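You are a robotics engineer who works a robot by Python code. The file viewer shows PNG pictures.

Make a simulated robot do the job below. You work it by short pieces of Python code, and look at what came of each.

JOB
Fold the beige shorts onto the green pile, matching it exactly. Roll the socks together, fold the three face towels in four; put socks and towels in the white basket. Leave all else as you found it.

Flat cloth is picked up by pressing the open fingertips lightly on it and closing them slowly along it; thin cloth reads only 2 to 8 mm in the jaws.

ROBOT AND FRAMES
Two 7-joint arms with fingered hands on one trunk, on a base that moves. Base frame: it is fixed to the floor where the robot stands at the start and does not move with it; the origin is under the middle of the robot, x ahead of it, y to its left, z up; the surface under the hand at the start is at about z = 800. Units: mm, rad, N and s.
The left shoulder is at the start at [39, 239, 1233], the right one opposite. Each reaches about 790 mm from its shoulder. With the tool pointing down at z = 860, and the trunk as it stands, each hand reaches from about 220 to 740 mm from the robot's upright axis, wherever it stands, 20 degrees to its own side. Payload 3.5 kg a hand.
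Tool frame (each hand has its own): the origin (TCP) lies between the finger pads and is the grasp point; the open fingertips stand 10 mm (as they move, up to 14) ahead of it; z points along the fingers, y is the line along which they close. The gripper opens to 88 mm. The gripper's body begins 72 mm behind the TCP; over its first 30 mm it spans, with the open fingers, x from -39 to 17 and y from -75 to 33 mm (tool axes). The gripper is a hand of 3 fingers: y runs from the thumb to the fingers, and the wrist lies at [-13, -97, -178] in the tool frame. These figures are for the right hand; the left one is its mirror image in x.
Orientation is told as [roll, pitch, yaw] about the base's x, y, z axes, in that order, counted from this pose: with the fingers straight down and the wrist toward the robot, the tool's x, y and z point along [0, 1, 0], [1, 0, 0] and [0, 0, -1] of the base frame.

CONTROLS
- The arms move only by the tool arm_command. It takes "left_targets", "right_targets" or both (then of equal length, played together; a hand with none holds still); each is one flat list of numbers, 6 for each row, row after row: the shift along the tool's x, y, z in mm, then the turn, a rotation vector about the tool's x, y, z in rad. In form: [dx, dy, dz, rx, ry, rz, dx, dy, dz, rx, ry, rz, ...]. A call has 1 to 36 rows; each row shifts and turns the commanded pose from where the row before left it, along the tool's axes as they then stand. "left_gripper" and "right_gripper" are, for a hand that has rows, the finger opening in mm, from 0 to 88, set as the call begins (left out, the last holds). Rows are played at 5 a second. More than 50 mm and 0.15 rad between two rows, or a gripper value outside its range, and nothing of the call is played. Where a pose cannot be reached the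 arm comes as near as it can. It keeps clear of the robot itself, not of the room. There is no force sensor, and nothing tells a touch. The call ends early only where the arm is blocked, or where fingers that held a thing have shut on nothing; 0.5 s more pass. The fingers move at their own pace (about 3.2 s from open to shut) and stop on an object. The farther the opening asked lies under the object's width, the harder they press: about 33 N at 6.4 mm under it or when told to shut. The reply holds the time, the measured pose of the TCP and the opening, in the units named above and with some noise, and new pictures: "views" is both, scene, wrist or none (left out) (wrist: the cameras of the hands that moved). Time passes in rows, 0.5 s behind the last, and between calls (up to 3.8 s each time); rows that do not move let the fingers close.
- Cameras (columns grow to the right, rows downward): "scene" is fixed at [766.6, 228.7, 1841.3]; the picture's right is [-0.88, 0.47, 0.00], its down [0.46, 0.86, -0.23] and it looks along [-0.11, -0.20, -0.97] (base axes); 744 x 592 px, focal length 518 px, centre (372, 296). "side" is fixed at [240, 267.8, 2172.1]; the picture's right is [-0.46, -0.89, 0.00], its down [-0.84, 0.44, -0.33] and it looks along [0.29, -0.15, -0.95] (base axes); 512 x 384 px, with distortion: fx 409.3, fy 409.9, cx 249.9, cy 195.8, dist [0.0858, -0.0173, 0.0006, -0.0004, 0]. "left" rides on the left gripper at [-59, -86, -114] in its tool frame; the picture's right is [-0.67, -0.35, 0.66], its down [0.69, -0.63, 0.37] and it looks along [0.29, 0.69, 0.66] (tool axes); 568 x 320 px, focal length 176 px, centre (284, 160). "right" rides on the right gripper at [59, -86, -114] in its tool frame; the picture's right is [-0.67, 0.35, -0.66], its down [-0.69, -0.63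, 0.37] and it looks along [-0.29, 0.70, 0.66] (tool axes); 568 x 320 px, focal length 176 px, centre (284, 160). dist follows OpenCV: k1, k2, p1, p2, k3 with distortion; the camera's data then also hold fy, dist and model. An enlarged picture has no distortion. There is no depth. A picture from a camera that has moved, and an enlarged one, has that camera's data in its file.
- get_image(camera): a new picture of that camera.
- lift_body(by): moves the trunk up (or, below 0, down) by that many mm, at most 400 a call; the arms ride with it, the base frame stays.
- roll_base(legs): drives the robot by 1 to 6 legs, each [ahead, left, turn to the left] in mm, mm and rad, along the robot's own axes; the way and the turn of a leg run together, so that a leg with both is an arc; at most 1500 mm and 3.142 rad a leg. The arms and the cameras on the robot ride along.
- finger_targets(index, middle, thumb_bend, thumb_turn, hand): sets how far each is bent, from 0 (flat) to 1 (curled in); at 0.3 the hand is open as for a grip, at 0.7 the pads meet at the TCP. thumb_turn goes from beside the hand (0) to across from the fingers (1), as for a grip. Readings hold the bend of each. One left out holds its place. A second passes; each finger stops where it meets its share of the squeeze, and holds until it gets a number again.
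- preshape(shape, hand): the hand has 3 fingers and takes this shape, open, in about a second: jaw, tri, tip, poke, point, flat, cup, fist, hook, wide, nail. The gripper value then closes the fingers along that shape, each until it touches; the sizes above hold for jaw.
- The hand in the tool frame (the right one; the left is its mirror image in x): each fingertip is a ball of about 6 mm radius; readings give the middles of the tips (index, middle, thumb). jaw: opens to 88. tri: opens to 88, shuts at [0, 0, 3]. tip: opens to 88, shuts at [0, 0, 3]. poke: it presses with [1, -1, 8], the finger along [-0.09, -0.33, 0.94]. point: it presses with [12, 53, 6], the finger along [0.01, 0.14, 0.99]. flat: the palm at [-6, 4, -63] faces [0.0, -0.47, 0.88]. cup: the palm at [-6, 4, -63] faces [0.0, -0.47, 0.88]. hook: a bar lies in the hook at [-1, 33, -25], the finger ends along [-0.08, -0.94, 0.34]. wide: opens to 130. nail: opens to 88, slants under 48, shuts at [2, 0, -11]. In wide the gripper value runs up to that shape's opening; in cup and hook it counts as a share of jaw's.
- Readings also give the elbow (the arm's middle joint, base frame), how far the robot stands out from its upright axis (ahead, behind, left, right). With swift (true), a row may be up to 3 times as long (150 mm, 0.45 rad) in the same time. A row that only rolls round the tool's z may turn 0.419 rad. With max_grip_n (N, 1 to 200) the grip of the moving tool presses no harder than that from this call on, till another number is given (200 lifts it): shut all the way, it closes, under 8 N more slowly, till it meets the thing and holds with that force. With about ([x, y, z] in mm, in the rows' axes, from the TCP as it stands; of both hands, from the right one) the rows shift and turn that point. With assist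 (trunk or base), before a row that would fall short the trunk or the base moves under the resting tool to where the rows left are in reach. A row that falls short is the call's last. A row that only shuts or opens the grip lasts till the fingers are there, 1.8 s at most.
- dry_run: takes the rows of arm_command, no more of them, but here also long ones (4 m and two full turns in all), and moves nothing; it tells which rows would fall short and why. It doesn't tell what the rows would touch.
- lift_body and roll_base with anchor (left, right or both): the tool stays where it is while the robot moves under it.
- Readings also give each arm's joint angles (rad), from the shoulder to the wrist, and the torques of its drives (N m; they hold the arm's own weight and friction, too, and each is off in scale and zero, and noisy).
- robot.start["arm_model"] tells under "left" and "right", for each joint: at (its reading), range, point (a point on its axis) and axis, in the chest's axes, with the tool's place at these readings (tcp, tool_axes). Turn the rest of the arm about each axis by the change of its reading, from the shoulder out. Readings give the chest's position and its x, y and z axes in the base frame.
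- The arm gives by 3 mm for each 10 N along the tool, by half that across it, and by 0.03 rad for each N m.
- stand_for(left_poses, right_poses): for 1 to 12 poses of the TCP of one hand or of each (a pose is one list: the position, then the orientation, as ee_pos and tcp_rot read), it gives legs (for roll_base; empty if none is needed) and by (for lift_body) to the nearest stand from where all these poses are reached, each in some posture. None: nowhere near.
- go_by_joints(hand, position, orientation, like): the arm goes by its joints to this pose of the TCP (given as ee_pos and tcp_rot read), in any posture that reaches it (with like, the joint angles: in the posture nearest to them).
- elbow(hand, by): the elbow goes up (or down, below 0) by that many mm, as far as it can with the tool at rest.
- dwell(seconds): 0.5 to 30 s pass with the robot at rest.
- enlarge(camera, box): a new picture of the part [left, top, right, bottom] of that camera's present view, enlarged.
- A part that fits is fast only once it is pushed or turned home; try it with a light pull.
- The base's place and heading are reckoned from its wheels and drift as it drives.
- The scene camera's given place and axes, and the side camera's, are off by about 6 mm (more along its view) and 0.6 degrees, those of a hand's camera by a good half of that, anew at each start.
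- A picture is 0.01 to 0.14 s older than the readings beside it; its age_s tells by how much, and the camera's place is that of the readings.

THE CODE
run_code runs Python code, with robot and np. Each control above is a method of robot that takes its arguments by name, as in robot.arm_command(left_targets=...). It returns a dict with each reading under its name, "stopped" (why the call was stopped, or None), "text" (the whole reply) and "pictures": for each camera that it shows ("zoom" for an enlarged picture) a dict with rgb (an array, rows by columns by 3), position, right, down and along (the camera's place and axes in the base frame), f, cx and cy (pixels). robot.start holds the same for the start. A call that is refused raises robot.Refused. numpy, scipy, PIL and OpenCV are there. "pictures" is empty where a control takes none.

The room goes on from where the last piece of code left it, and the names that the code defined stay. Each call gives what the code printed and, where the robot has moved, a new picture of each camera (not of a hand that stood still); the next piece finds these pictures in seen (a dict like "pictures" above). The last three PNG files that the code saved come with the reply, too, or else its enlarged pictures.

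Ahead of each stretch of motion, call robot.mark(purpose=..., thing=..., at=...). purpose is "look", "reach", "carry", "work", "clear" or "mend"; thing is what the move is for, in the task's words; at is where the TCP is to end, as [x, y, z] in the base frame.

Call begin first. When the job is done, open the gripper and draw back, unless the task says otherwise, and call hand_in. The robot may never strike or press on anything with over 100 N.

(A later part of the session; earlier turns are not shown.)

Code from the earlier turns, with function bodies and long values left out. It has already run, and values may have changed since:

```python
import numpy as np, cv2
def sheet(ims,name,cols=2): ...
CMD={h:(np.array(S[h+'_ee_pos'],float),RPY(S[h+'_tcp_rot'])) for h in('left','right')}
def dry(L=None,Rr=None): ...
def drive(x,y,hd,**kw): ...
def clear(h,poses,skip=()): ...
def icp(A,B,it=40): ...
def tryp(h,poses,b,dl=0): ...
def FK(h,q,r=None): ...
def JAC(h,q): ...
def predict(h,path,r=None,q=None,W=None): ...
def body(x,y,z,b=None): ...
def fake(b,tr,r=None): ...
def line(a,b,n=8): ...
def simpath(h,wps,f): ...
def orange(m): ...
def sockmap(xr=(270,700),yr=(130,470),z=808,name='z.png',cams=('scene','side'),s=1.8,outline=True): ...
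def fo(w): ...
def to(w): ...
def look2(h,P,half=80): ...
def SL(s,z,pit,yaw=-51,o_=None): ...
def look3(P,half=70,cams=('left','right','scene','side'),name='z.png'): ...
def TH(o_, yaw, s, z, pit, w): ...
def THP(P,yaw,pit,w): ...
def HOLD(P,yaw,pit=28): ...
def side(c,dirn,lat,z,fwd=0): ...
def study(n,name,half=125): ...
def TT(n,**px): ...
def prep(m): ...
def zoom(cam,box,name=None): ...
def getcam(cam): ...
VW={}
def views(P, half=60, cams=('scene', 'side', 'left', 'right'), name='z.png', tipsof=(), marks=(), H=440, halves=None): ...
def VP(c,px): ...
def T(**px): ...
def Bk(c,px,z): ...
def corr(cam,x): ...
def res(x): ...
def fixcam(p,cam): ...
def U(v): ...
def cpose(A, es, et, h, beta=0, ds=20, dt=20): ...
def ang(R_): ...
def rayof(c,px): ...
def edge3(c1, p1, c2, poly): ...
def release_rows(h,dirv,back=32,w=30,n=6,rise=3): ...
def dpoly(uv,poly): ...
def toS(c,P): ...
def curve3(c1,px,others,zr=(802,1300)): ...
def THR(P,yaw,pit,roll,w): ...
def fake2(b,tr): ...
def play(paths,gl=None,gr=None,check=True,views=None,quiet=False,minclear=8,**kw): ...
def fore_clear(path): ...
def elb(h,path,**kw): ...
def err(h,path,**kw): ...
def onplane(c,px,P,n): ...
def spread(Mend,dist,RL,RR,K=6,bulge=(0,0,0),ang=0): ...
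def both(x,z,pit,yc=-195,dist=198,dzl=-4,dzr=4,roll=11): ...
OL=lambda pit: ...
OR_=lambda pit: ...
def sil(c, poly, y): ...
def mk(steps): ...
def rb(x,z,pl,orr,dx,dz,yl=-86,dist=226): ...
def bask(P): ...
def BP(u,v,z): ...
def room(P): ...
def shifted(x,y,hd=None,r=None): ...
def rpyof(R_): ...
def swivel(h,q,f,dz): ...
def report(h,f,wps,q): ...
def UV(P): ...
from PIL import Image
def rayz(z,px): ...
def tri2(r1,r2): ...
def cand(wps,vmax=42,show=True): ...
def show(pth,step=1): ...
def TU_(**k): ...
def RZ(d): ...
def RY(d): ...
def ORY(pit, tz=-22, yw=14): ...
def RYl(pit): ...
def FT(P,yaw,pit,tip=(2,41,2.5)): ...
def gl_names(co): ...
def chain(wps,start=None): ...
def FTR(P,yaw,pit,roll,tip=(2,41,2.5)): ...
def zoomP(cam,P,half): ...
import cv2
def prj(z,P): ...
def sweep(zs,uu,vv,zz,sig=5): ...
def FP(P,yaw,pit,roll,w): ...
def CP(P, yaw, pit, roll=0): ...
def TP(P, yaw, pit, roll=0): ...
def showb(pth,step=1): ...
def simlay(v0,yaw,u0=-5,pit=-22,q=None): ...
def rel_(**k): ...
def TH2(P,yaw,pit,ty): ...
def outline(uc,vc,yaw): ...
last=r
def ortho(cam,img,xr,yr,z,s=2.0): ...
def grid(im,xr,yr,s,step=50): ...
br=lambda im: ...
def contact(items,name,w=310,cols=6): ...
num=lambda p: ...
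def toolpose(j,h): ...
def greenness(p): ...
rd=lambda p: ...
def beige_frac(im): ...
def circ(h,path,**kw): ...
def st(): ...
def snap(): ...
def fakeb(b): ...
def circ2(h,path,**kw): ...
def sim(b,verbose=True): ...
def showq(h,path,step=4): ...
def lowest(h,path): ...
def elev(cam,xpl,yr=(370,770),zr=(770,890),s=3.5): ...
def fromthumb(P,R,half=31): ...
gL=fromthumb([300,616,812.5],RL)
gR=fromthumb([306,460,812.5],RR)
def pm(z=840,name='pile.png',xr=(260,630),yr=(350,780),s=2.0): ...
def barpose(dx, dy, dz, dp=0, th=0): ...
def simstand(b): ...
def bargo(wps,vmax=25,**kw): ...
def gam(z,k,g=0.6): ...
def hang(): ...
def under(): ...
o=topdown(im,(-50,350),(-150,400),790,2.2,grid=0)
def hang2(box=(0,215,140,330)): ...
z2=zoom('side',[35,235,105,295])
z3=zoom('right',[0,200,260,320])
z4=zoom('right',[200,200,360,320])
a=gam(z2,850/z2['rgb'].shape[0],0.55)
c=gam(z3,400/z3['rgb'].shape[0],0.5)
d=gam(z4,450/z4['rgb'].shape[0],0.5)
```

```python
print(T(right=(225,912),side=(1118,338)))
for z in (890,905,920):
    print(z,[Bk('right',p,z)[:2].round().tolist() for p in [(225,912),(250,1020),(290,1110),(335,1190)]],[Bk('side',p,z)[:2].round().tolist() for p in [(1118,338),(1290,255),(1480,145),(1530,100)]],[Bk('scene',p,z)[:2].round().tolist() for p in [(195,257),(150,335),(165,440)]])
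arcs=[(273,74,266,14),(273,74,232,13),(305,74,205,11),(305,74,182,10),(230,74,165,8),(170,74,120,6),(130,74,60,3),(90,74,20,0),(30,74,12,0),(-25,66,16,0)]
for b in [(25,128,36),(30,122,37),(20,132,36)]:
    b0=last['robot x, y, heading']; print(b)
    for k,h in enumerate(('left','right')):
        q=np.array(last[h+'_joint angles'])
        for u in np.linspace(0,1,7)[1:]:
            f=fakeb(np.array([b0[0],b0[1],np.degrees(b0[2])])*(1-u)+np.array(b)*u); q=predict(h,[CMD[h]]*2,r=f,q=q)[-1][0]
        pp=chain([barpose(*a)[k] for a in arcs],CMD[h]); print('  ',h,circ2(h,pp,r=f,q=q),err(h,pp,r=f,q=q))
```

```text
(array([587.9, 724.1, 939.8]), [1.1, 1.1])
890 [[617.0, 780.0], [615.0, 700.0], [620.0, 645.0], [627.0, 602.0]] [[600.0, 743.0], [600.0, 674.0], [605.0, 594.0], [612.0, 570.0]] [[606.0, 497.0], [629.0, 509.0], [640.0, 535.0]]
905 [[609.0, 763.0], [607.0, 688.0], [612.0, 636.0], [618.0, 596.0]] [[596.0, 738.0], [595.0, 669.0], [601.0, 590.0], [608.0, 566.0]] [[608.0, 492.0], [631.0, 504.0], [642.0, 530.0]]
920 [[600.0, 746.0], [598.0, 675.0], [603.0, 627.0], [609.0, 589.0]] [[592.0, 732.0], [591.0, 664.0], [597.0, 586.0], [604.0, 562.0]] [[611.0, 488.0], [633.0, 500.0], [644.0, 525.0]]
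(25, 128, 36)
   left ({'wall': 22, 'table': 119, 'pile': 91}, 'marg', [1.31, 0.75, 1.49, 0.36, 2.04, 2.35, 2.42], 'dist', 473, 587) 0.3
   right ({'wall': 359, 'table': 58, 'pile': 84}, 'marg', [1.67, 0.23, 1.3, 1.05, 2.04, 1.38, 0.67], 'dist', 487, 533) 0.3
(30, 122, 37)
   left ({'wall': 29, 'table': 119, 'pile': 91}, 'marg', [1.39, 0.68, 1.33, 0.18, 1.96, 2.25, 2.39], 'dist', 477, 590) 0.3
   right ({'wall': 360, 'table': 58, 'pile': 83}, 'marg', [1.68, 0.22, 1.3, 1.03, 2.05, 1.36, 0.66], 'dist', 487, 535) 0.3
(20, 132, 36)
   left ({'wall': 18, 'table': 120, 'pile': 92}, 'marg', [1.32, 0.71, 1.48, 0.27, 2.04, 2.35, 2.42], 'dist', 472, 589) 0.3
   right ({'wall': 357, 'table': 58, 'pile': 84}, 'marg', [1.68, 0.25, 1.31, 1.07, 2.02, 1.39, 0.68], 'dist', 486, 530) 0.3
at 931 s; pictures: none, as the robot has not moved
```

```python
r=bargo([(270,74,258,14)],vmax=12)
if not r['stopped']:
    r=drive(26,129,36,anchor='both'); print(r['stopped'],CMD['left'][0]-gL,CMD['right'][0]-gR)
    arcs=[(268,74,215,12),(292,74,190,11),(292,74,160,10),(230,74,150,8),(170,74,110,6),(130,74,55,3),(90,74,20,0),(25,74,12,0),(-25,66,16,0)]
    ps=[barpose(*a) for a in arcs]
    pl=[x for a,b in zip([CMD['left']]+[p[0] for p in ps],[p[0] for p in ps]) for x in line(a,b,3)]
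    pr=[x for a,b in zip([CMD['right']]+[p[1] for p in ps],[p[1] for p in ps]) for x in line(a,b,3)]
    print(circ2('left',pl),circ2('right',pr),clear('left',pl),clear('right',pr)); print(dry(L=pl,Rr=pr)[:260])
hang()
```

```text
left 5 ({'wall': 9, 'table': 172, 'pile': 132}, 'marg', [1.77, 1.07, 1.81, 1.15, 2.3, 2.37, 2.25], 'dist', 492, 512) 0.3 (33, 2, 'wrist', 'wallL')
right 5 ({'wall': 346, 'table': 124, 'pile': 154}, 'marg', [1.78, 0.84, 1.74, 0.87, 2.54, 1.48, 1.33], 'dist', 442, 453) 0.2 (222, 4, 'thumb', 'basket')
t 932.7 stopped None base [72.8, 157.4, 0.632] chest [73.6, 162.2, 1190.8]
left [579.5, 690.3, 1099.8] err [-2.9 -0.8  0.7] rpy [  7.9 -47.2   7.3] w 0.0 elbow [101.0, 642.0, 1098.0] tips [[-11.1, 3.1, 3.8], [11.1, 5.8, 5.0], [-0.6, -10.9, 3.9]]
right [586.7, 541.7, 1098.7] err [-1.6  0.2  0.6] rpy [ 11.9 -43.1  33.9] w 0.0 elbow [507.0, 123.0, 1077.0] tips [[7.4, 2.7, 3.5], [-9.7, 5.6, 2.9], [1.4, -10.0, 3.4]]
[16.34, 4.83, 6.07, 2.1, -0.26, 0.53, -0.04] [9.84, 1.26, 5.14, 3.04, -0.61, -0.07, 0.24]
t 935.1 stopped None base [24.5, 129.7, 0.629] chest [27.0, 134.7, 1190.9]
left [579.4, 691.9, 1099.6] err [0. 0. 0.] rpy [  7.9 -47.1   7.1] w 0.0 elbow [100.0, 601.0, 1135.0] tips [[-11.1, 3.1, 3.8], [11.1, 5.8, 5.0], [-0.6, -10.9, 3.9]]
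right [586.7, 542.8, 1098.8] err [0. 0. 0.] rpy [ 11.9 -42.9  34.2] w 0.0 elbow [461.0, 113.0, 1100.0] tips [[7.4, 2.7, 3.5], [-9.7, 5.6, 2.9], [1.4, -10.0, 3.4]]
None [267.01099998  74.79947687 258.54651462] [268.39418586  75.25198399 258.7030003 ]
({'wall': 20, 'table': 119, 'pile': 90}, 'marg', [1.29, 0.77, 1.72, 0.51, 2.28, 2.37, 2.39], 'dist', 473, 581) ({'wall': 357, 'table': 58, 'pile': 83}, 'marg', [1.75, 0.24, 1.3, 1.05, 2.03, 1.38, 0.67], 'dist', 489, 532) (15, 20, 'cam', 'table') (19, 20, 'wrist', 'table')
every row is in reach
left fingertips at the last pose, as now bent (base frame): [[295.0, 674.0, 856.0], [292.0, 695.0, 860.0], [286.0, 683.0, 845.0]]
right fingertips at the last pose, as now bent (base frame): [[292.0, 542.0, 858.0], [305.0, 531.0, 858.0],
at 936 s; pictures: scene, right, left, side, z.png
```

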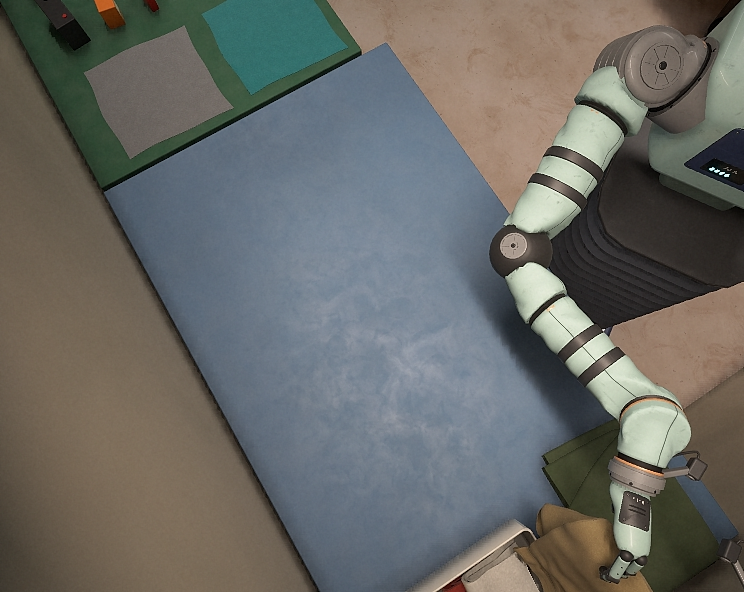

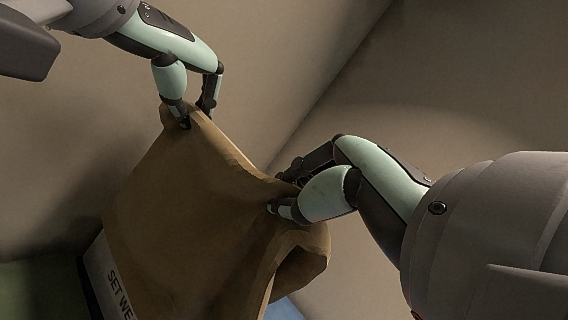

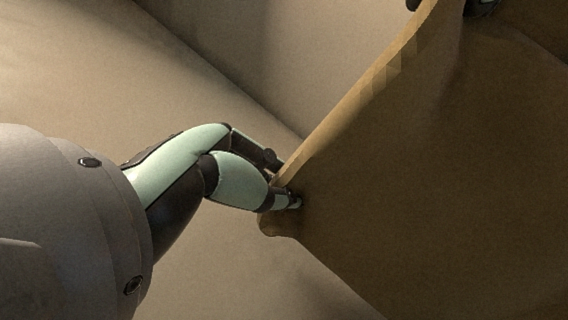

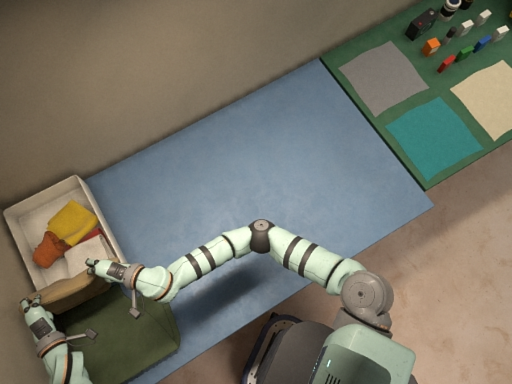

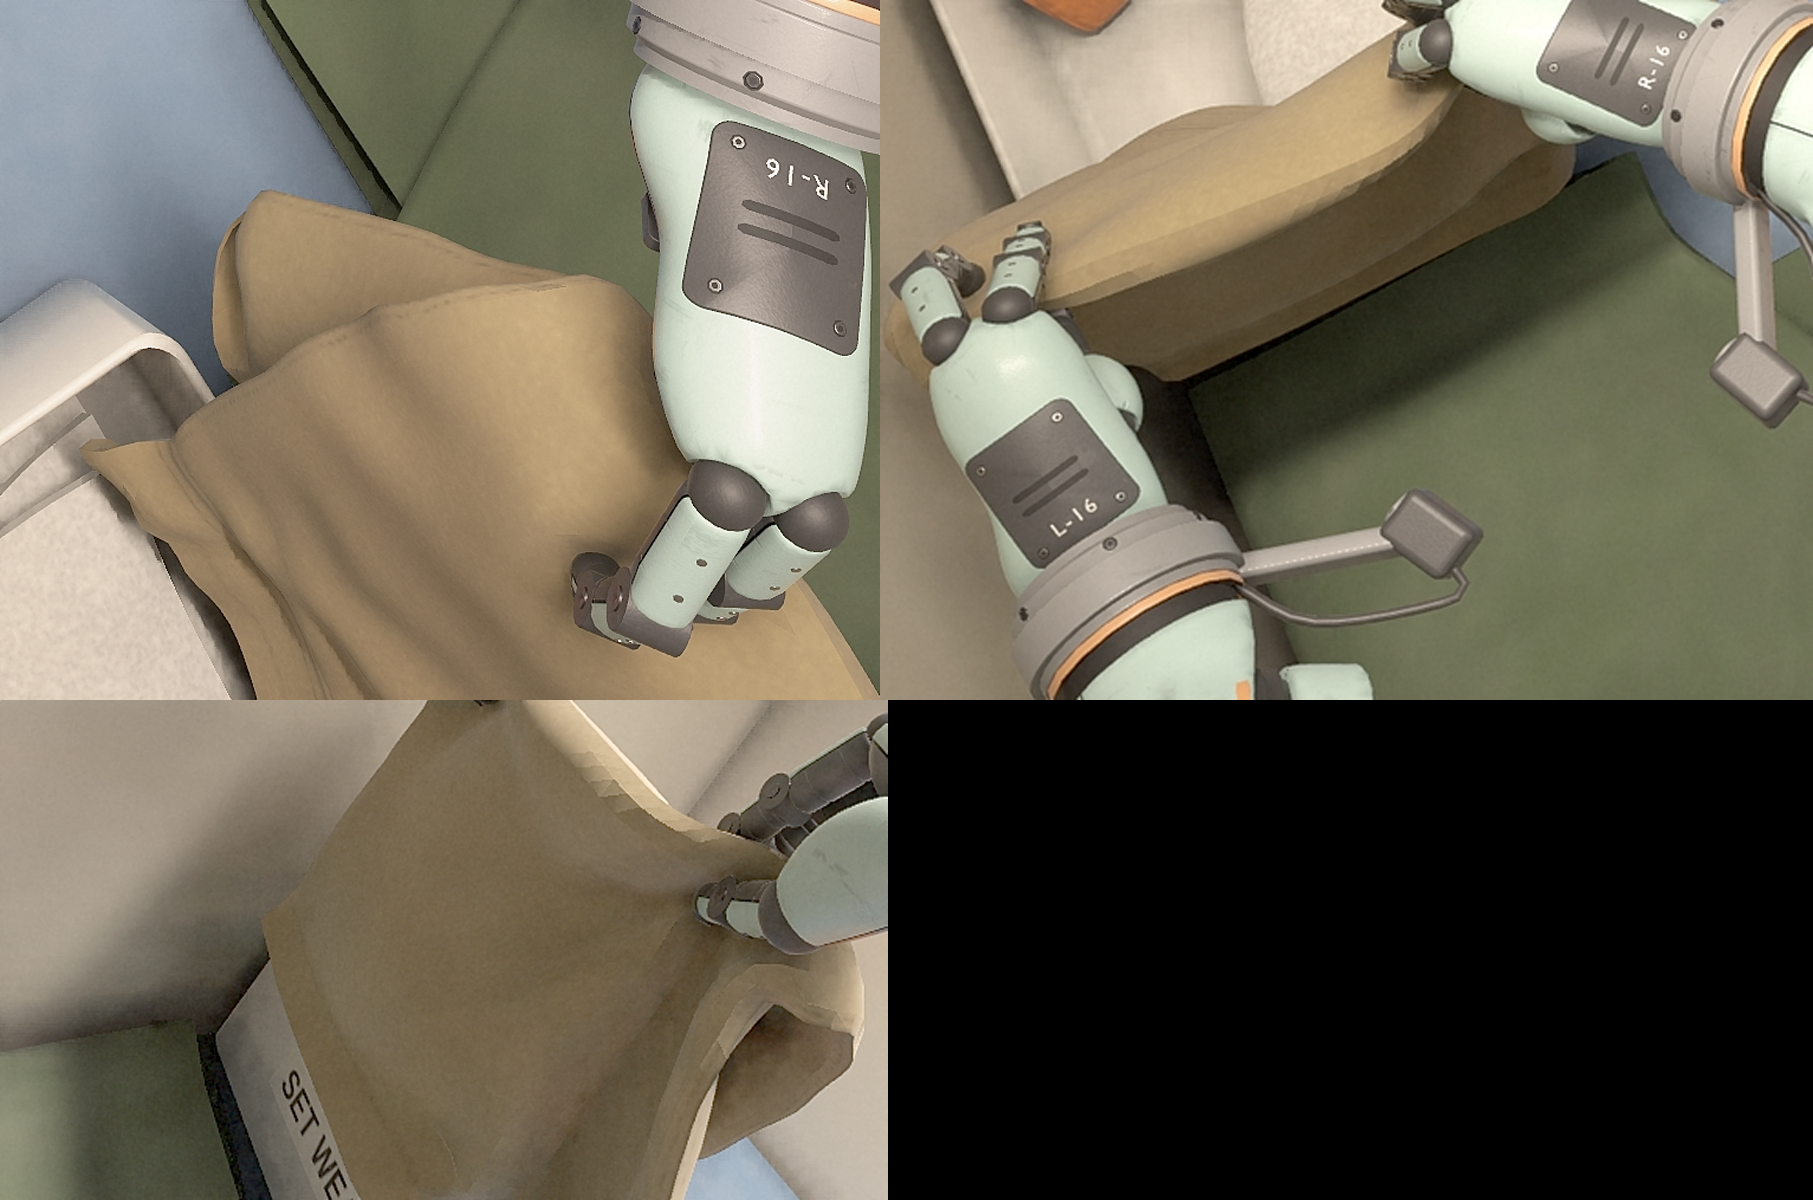

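```python
r=bargo([(205,74,222,12)],vmax=14)
hang(); pm(875,xr=(400,760),yr=(430,800))
```

```text
left 7 ({'wall': 29, 'table': 189, 'pile': 151}, 'marg', [1.7, 1.05, 1.7, 0.99, 2.23, 2.53, 2.32], 'dist', 498, 540) 0.1 (30, 6, 'wrist', 'wallL')
right 7 ({'wall': 357, 'table': 118, 'pile': 175}, 'marg', [1.73, 0.73, 1.67, 0.98, 2.62, 1.54, 1.26], 'dist', 464, 487) 0.3 (219, 3, 'thumb', 'basket')
t 938.3 stopped None base [24.5, 129.7, 0.629] chest [26.5, 134.8, 1190.7]
left [517.1, 691.0, 1063.2] err [-0.3 -0.1  0.1] rpy [  8.2 -49.2   7. ] w 0.0 elbow [37.0, 613.0, 1074.0] tips [[-11.1, 3.1, 3.8], [11.1, 5.8, 5.0], [-0.6, -10.9, 3.9]]
right [524.0, 541.0, 1062.5] err [ 0.7 -0.5  0.4] rpy [ 11.8 -45.   34.2] w 0.0 elbow [439.0, 114.0, 1058.0] tips [[7.4, 2.7, 3.5], [-9.7, 5.6, 2.9], [1.4, -10.0, 3.4]]
[14.75, 4.83, 6.16, 2.56, -0.13, 0.52, -0.06] [9.51, 1.1, 4.78, 3.41, -0.59, 0.04, 0.21]
at 939 s; pictures: scene, right, left, side, z.png, pile.png
```

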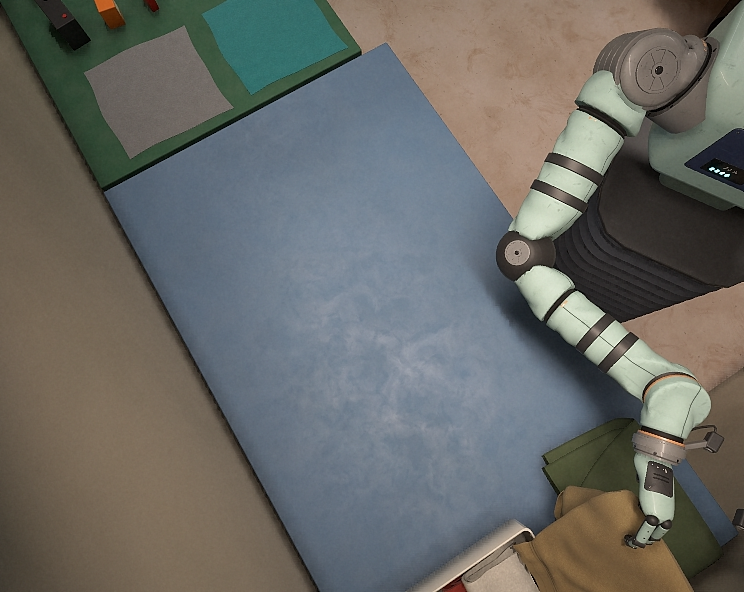

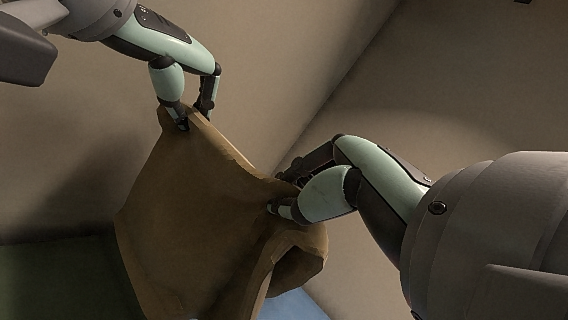

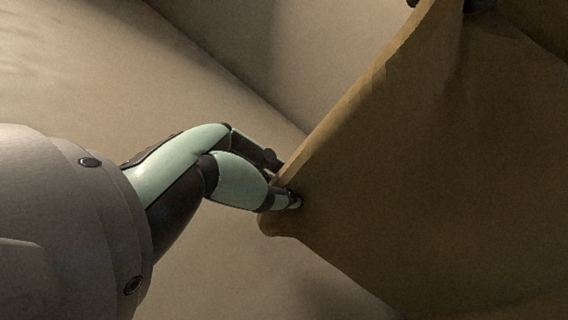

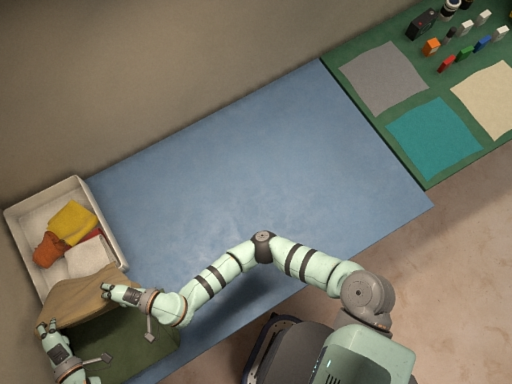

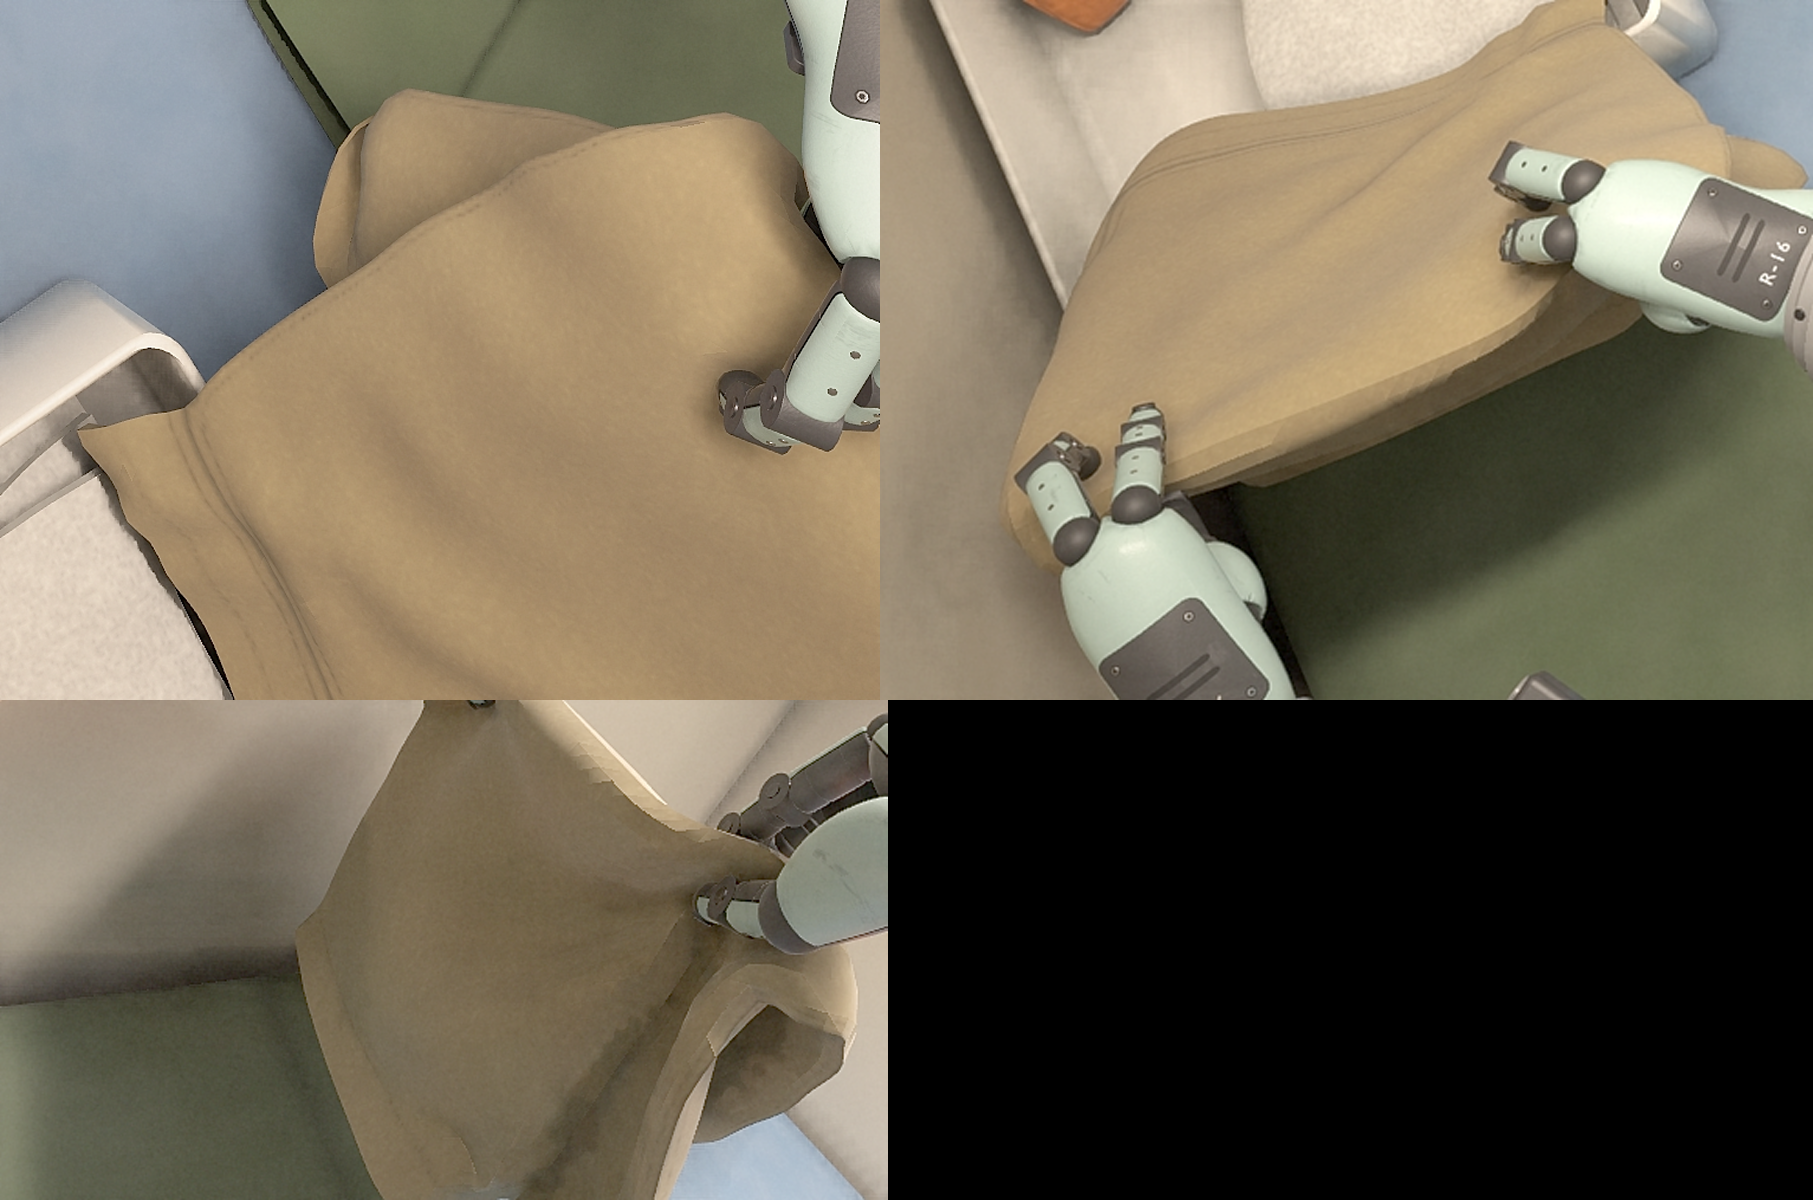

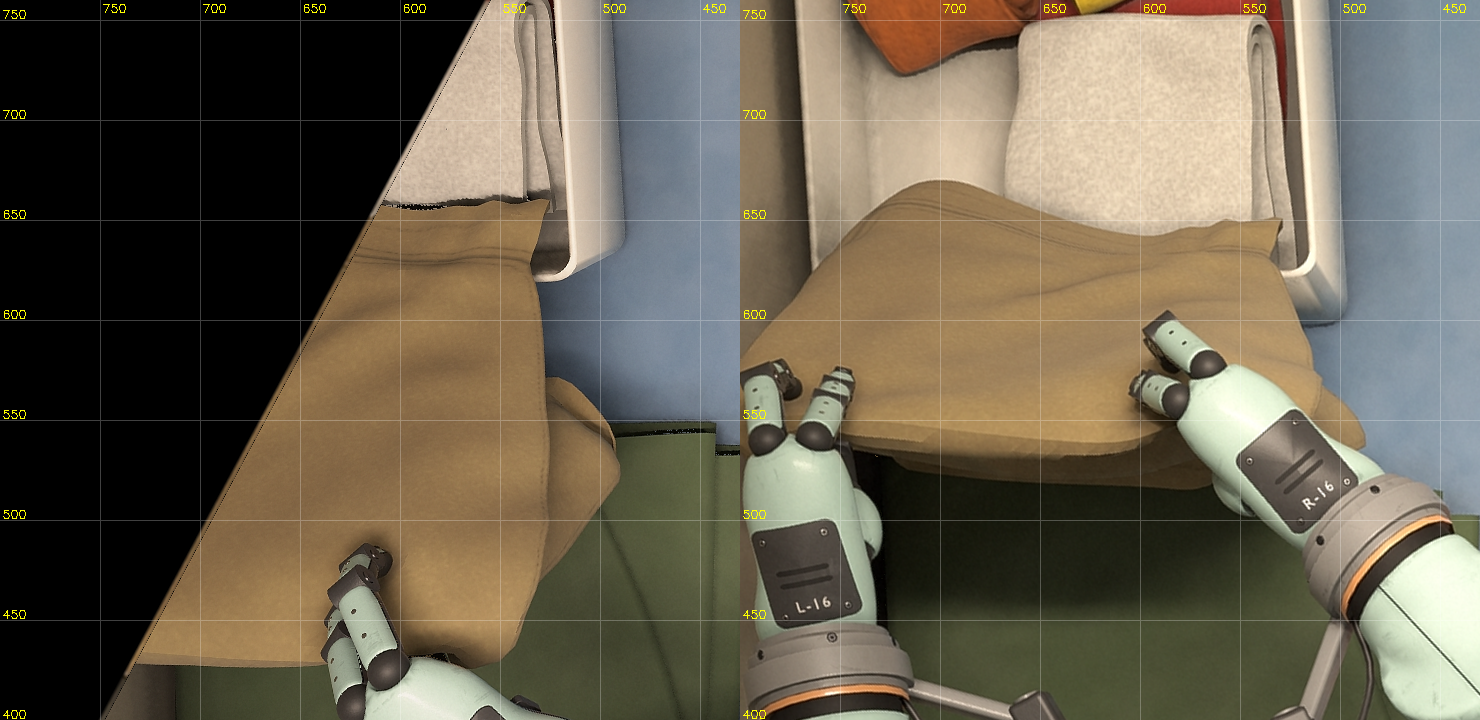

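```python
r=bargo([(240,74,200,12),(278,74,186,11)],vmax=12)
hang(); pm(850,xr=(400,760),yr=(430,800))
```

```text
left 9 ({'wall': 31, 'table': 190, 'pile': 152}, 'marg', [1.79, 0.88, 1.81, 0.77, 2.4, 2.53, 2.33], 'dist', 500, 563) 0.3 (30, 0, 'wrist', 'wallL')
right 9 ({'wall': 358, 'table': 118, 'pile': 161}, 'marg', [1.82, 0.73, 1.62, 0.99, 2.77, 1.55, 1.21], 'dist', 465, 504) 0.2 (150, 8, 'thumb', 'basket')
t 941.7 stopped None base [24.5, 129.7, 0.629] chest [27.0, 134.5, 1190.9]
left [590.0, 690.8, 1026.5] err [-0.4 -0.3 -0.6] rpy [  8.1 -49.8   6.9] w 0.0 elbow [116.0, 571.0, 1088.0] tips [[-11.1, 3.1, 3.8], [9.1, 5.7, 6.7], [0.1, -11.3, 5.4]]
right [597.5, 540.8, 1026.1] err [ 1.2 -0.7  0. ] rpy [ 11.7 -45.9  34.2] w 0.0 elbow [451.0, 104.0, 1068.0] tips [[7.4, 2.7, 3.5], [-9.7, 5.6, 2.9], [1.4, -10.0, 3.4]]
[16.93, 4.48, 4.5, 2.87, -0.05, 0.56, -0.12] [10.53, 1.68, 4.77, 3.25, -0.51, -0.13, 0.24]
at 942 s; pictures: scene, right, left, side, z.png, pile.png
```

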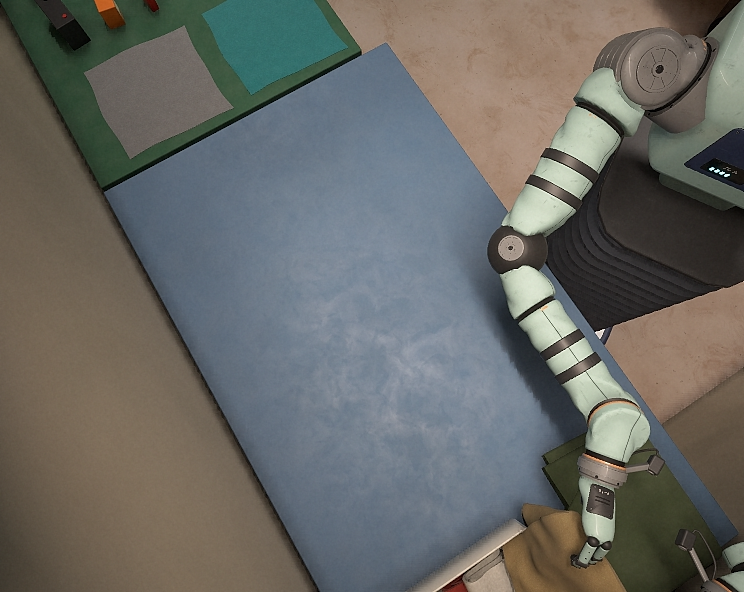

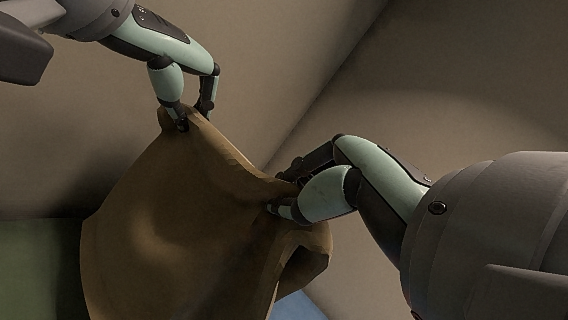

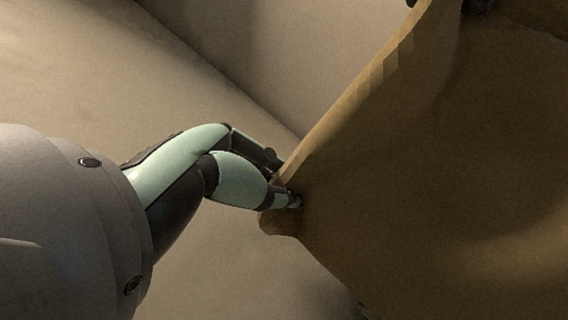

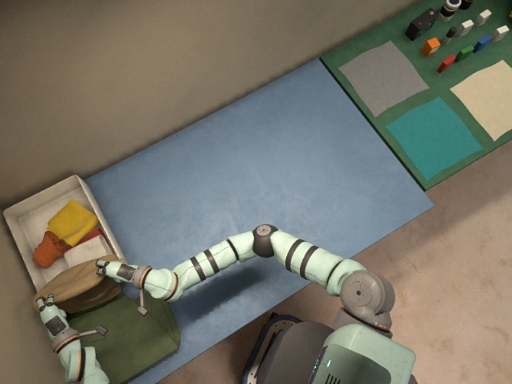

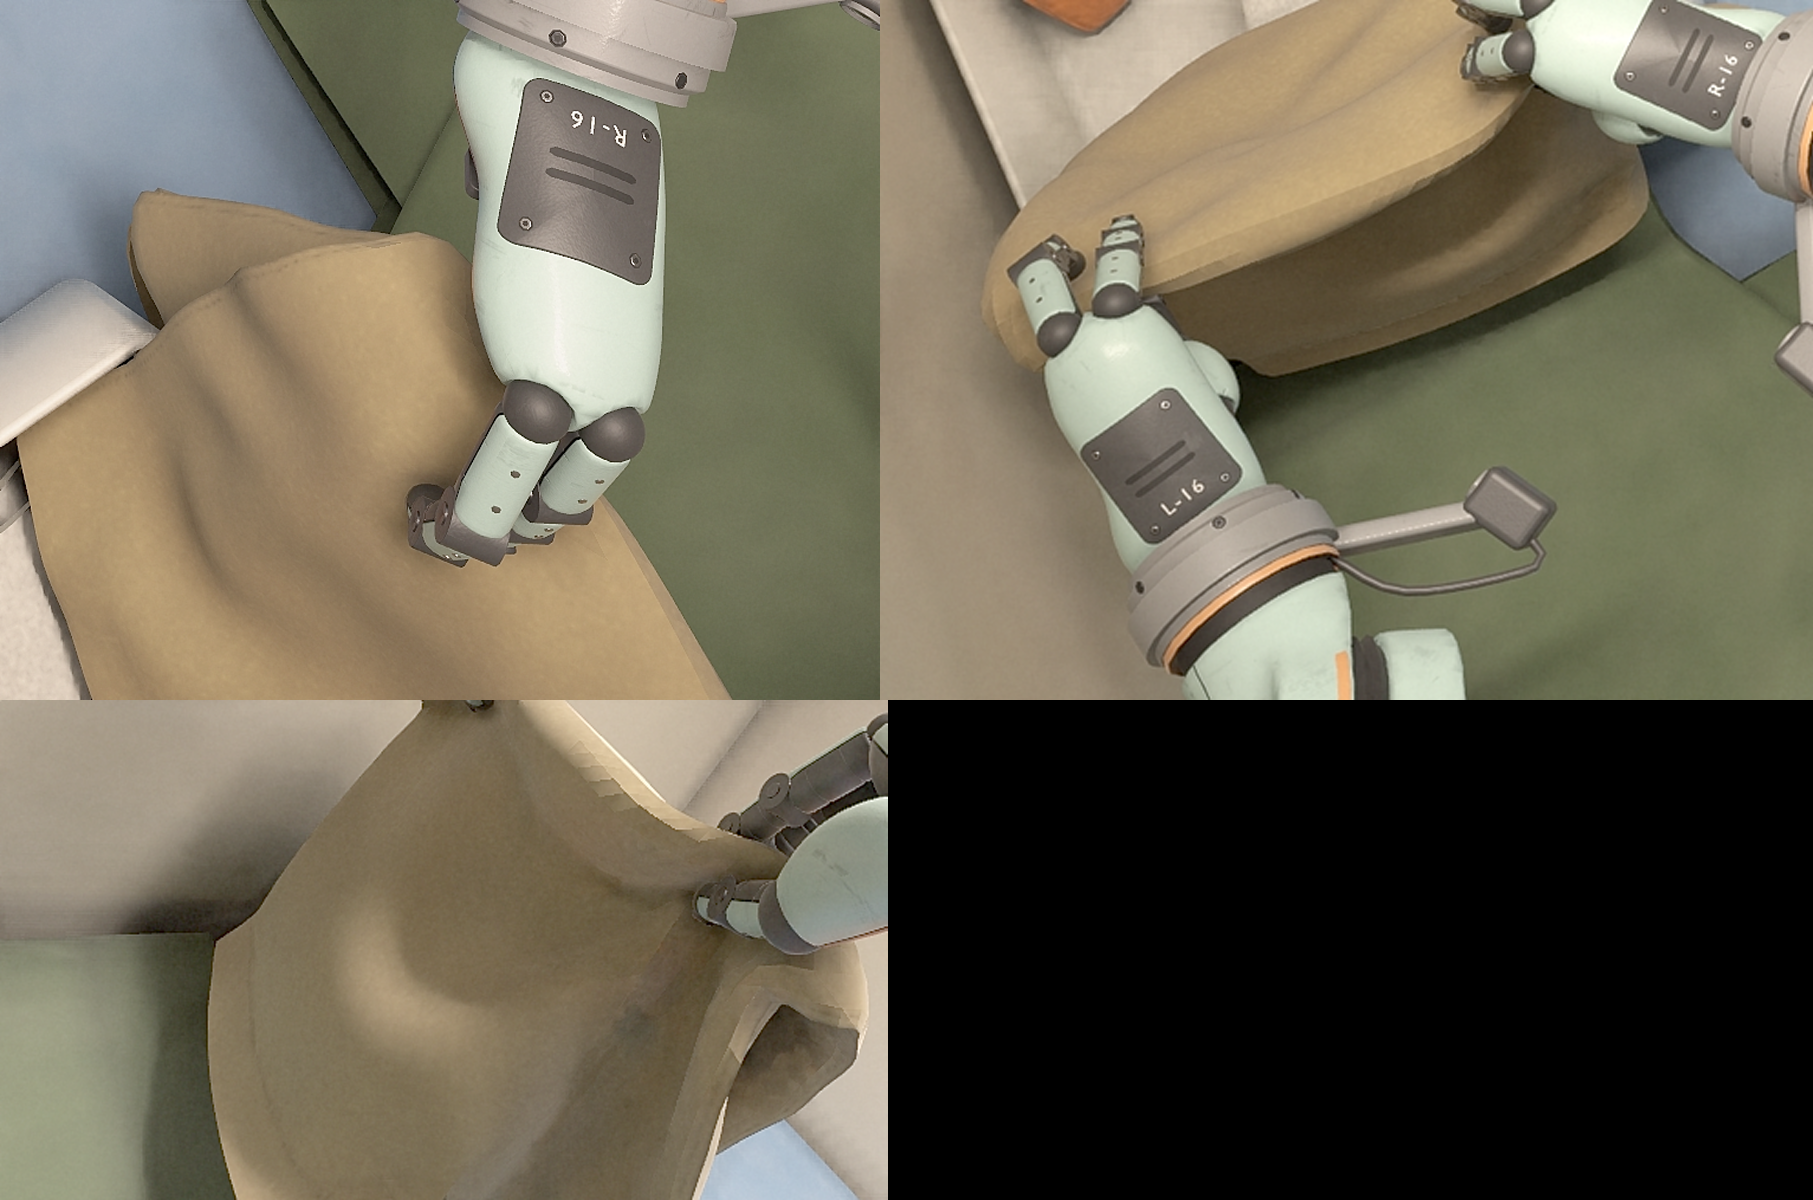

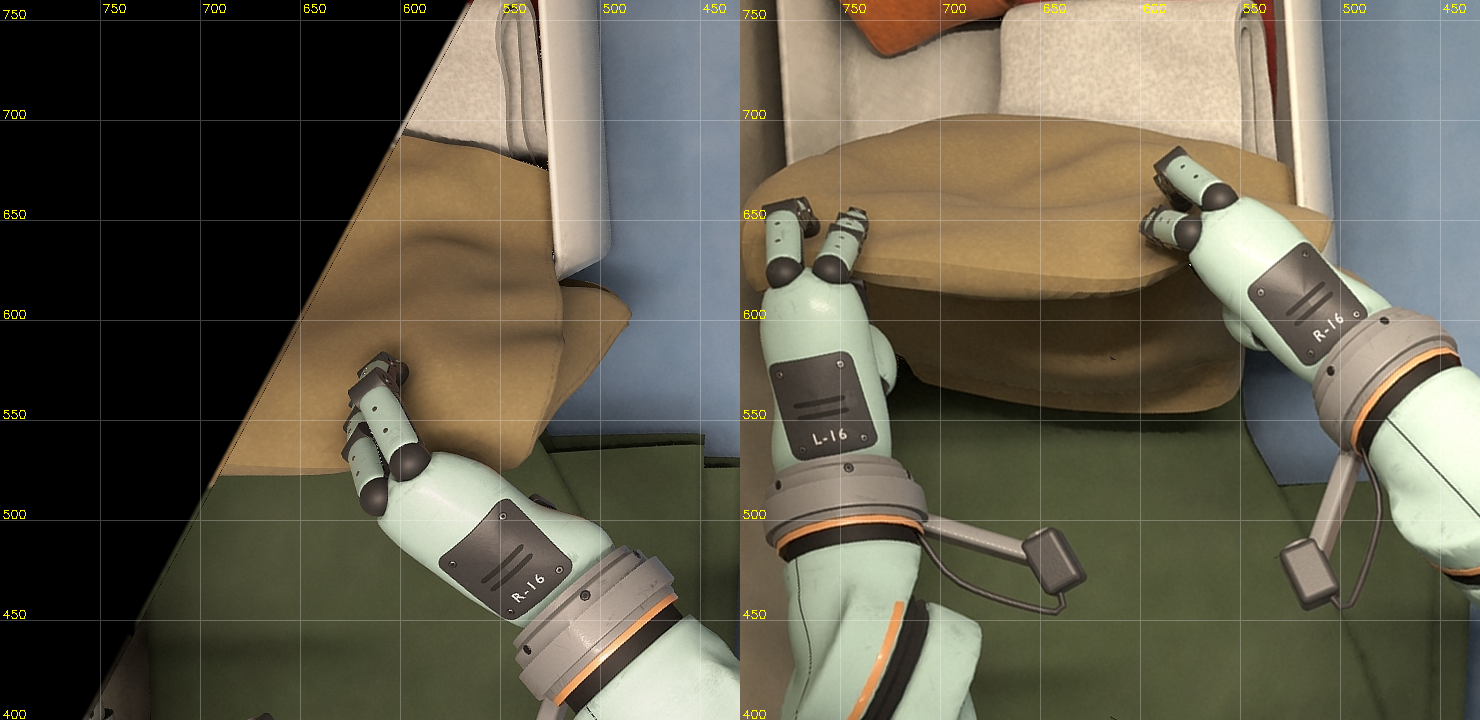

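```python
r=bargo([(276,74,173,11),(238,74,171,10),(195,74,150,8),(150,74,108,6),(108,74,62,3)],vmax=[7,13,16,16,16])
under(); pm(845,xr=(300,720),yr=(400,780),s=2.2)
```

```text
left 18 ({'wall': 31, 'table': 132, 'pile': 100}, 'marg', [1.64, 0.87, 1.81, 0.76, 2.49, 2.65, 2.44], 'dist', 500, 564) 0.4 (25, 17, 'wrist', 'wallL')
right 18 ({'wall': 358, 'table': 75, 'pile': 104}, 'marg', [1.82, 0.49, 1.42, 1.08, 2.29, 1.56, 0.84], 'dist', 482, 505) 0.3 (69, 17, 'wrist', 'table')
t 946.4 stopped None base [24.5, 129.7, 0.629] chest [25.3, 134.3, 1190.9]
left [420.0, 691.3, 903.4] err [-0.4  0.2  0.3] rpy [  8.1 -58.1   6.8] w 0.0 elbow [-45.0, 547.0, 959.0] tips [[-10.4, 3.9, 4.3], [8.7, 6.3, 4.7], [-1.5, -11.5, 4.9]]
right [427.1, 541.0, 902.2] err [ 0.8 -0.5  0.1] rpy [ 12.1 -53.7  33.9] w 0.0 elbow [354.0, 111.0, 968.0] tips [[7.4, 2.7, 3.5], [-9.7, 5.6, 2.9], [1.4, -10.0, 3.4]]
[11.14, 5.28, 3.67, 3.7, 0.09, 0.46, -0.09] [8.01, -1.33, 3.27, 4.24, -0.57, -0.26, 0.24]
at 947 s; pictures: scene, right, left, side, z.png, pile.png
```

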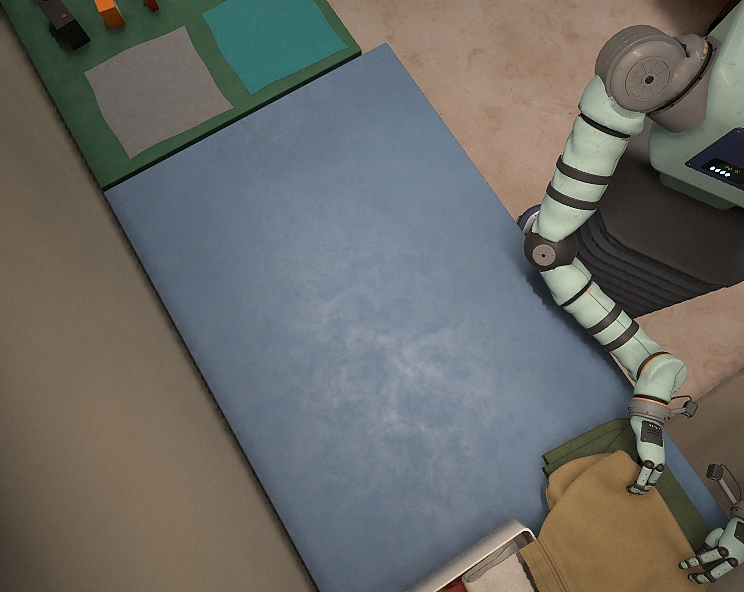

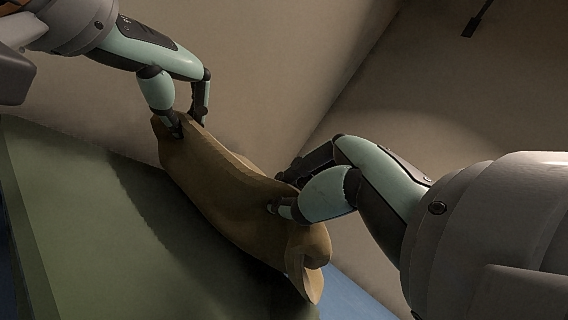

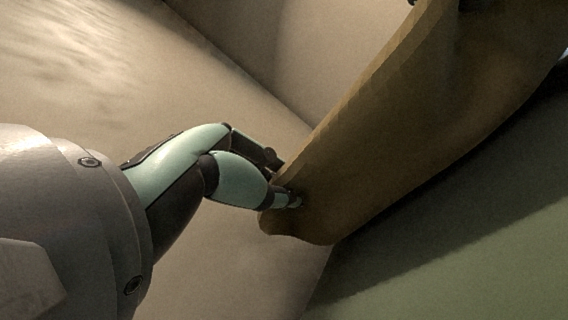

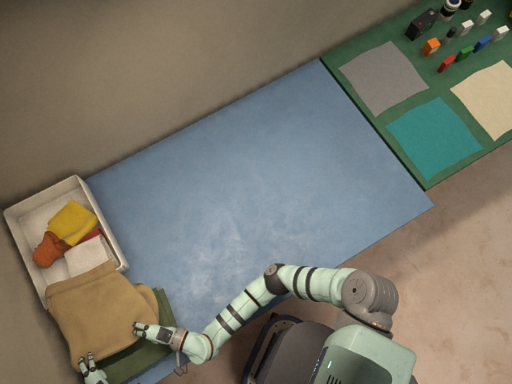

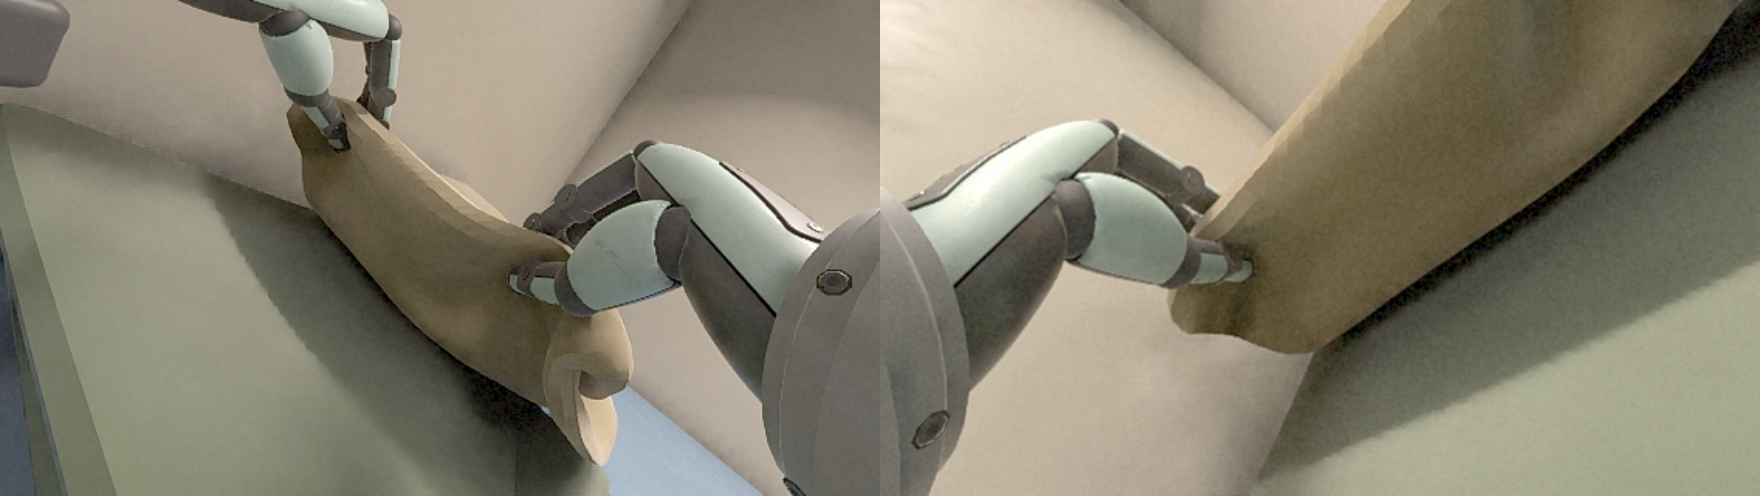

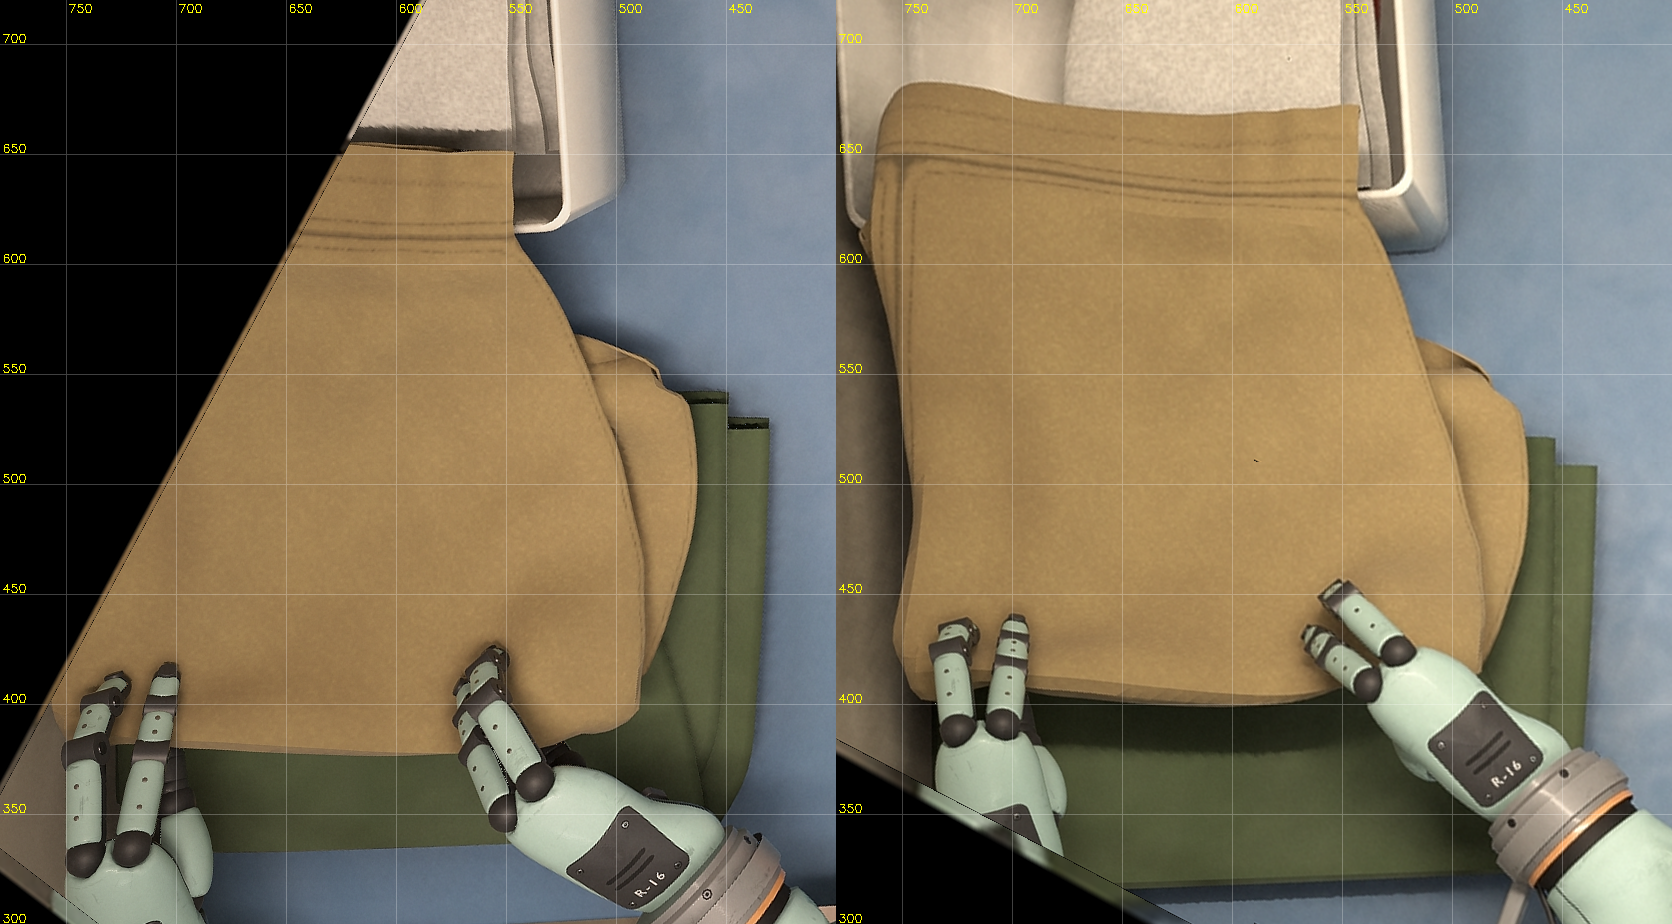

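```python
z1=zoom('scene',[530,450,590,520]); z2=zoom('side',[130,272,170,312]); z3=zoom('right',[265,225,355,320]); z4=zoom('scene',[505,520,565,592])
sheet([cv2.resize(gam(z,1,0.7),(880,640)) for z in (z1,z2,z3,z4)],'z.png')
```

```text
at 947 s; pictures: z.png
```

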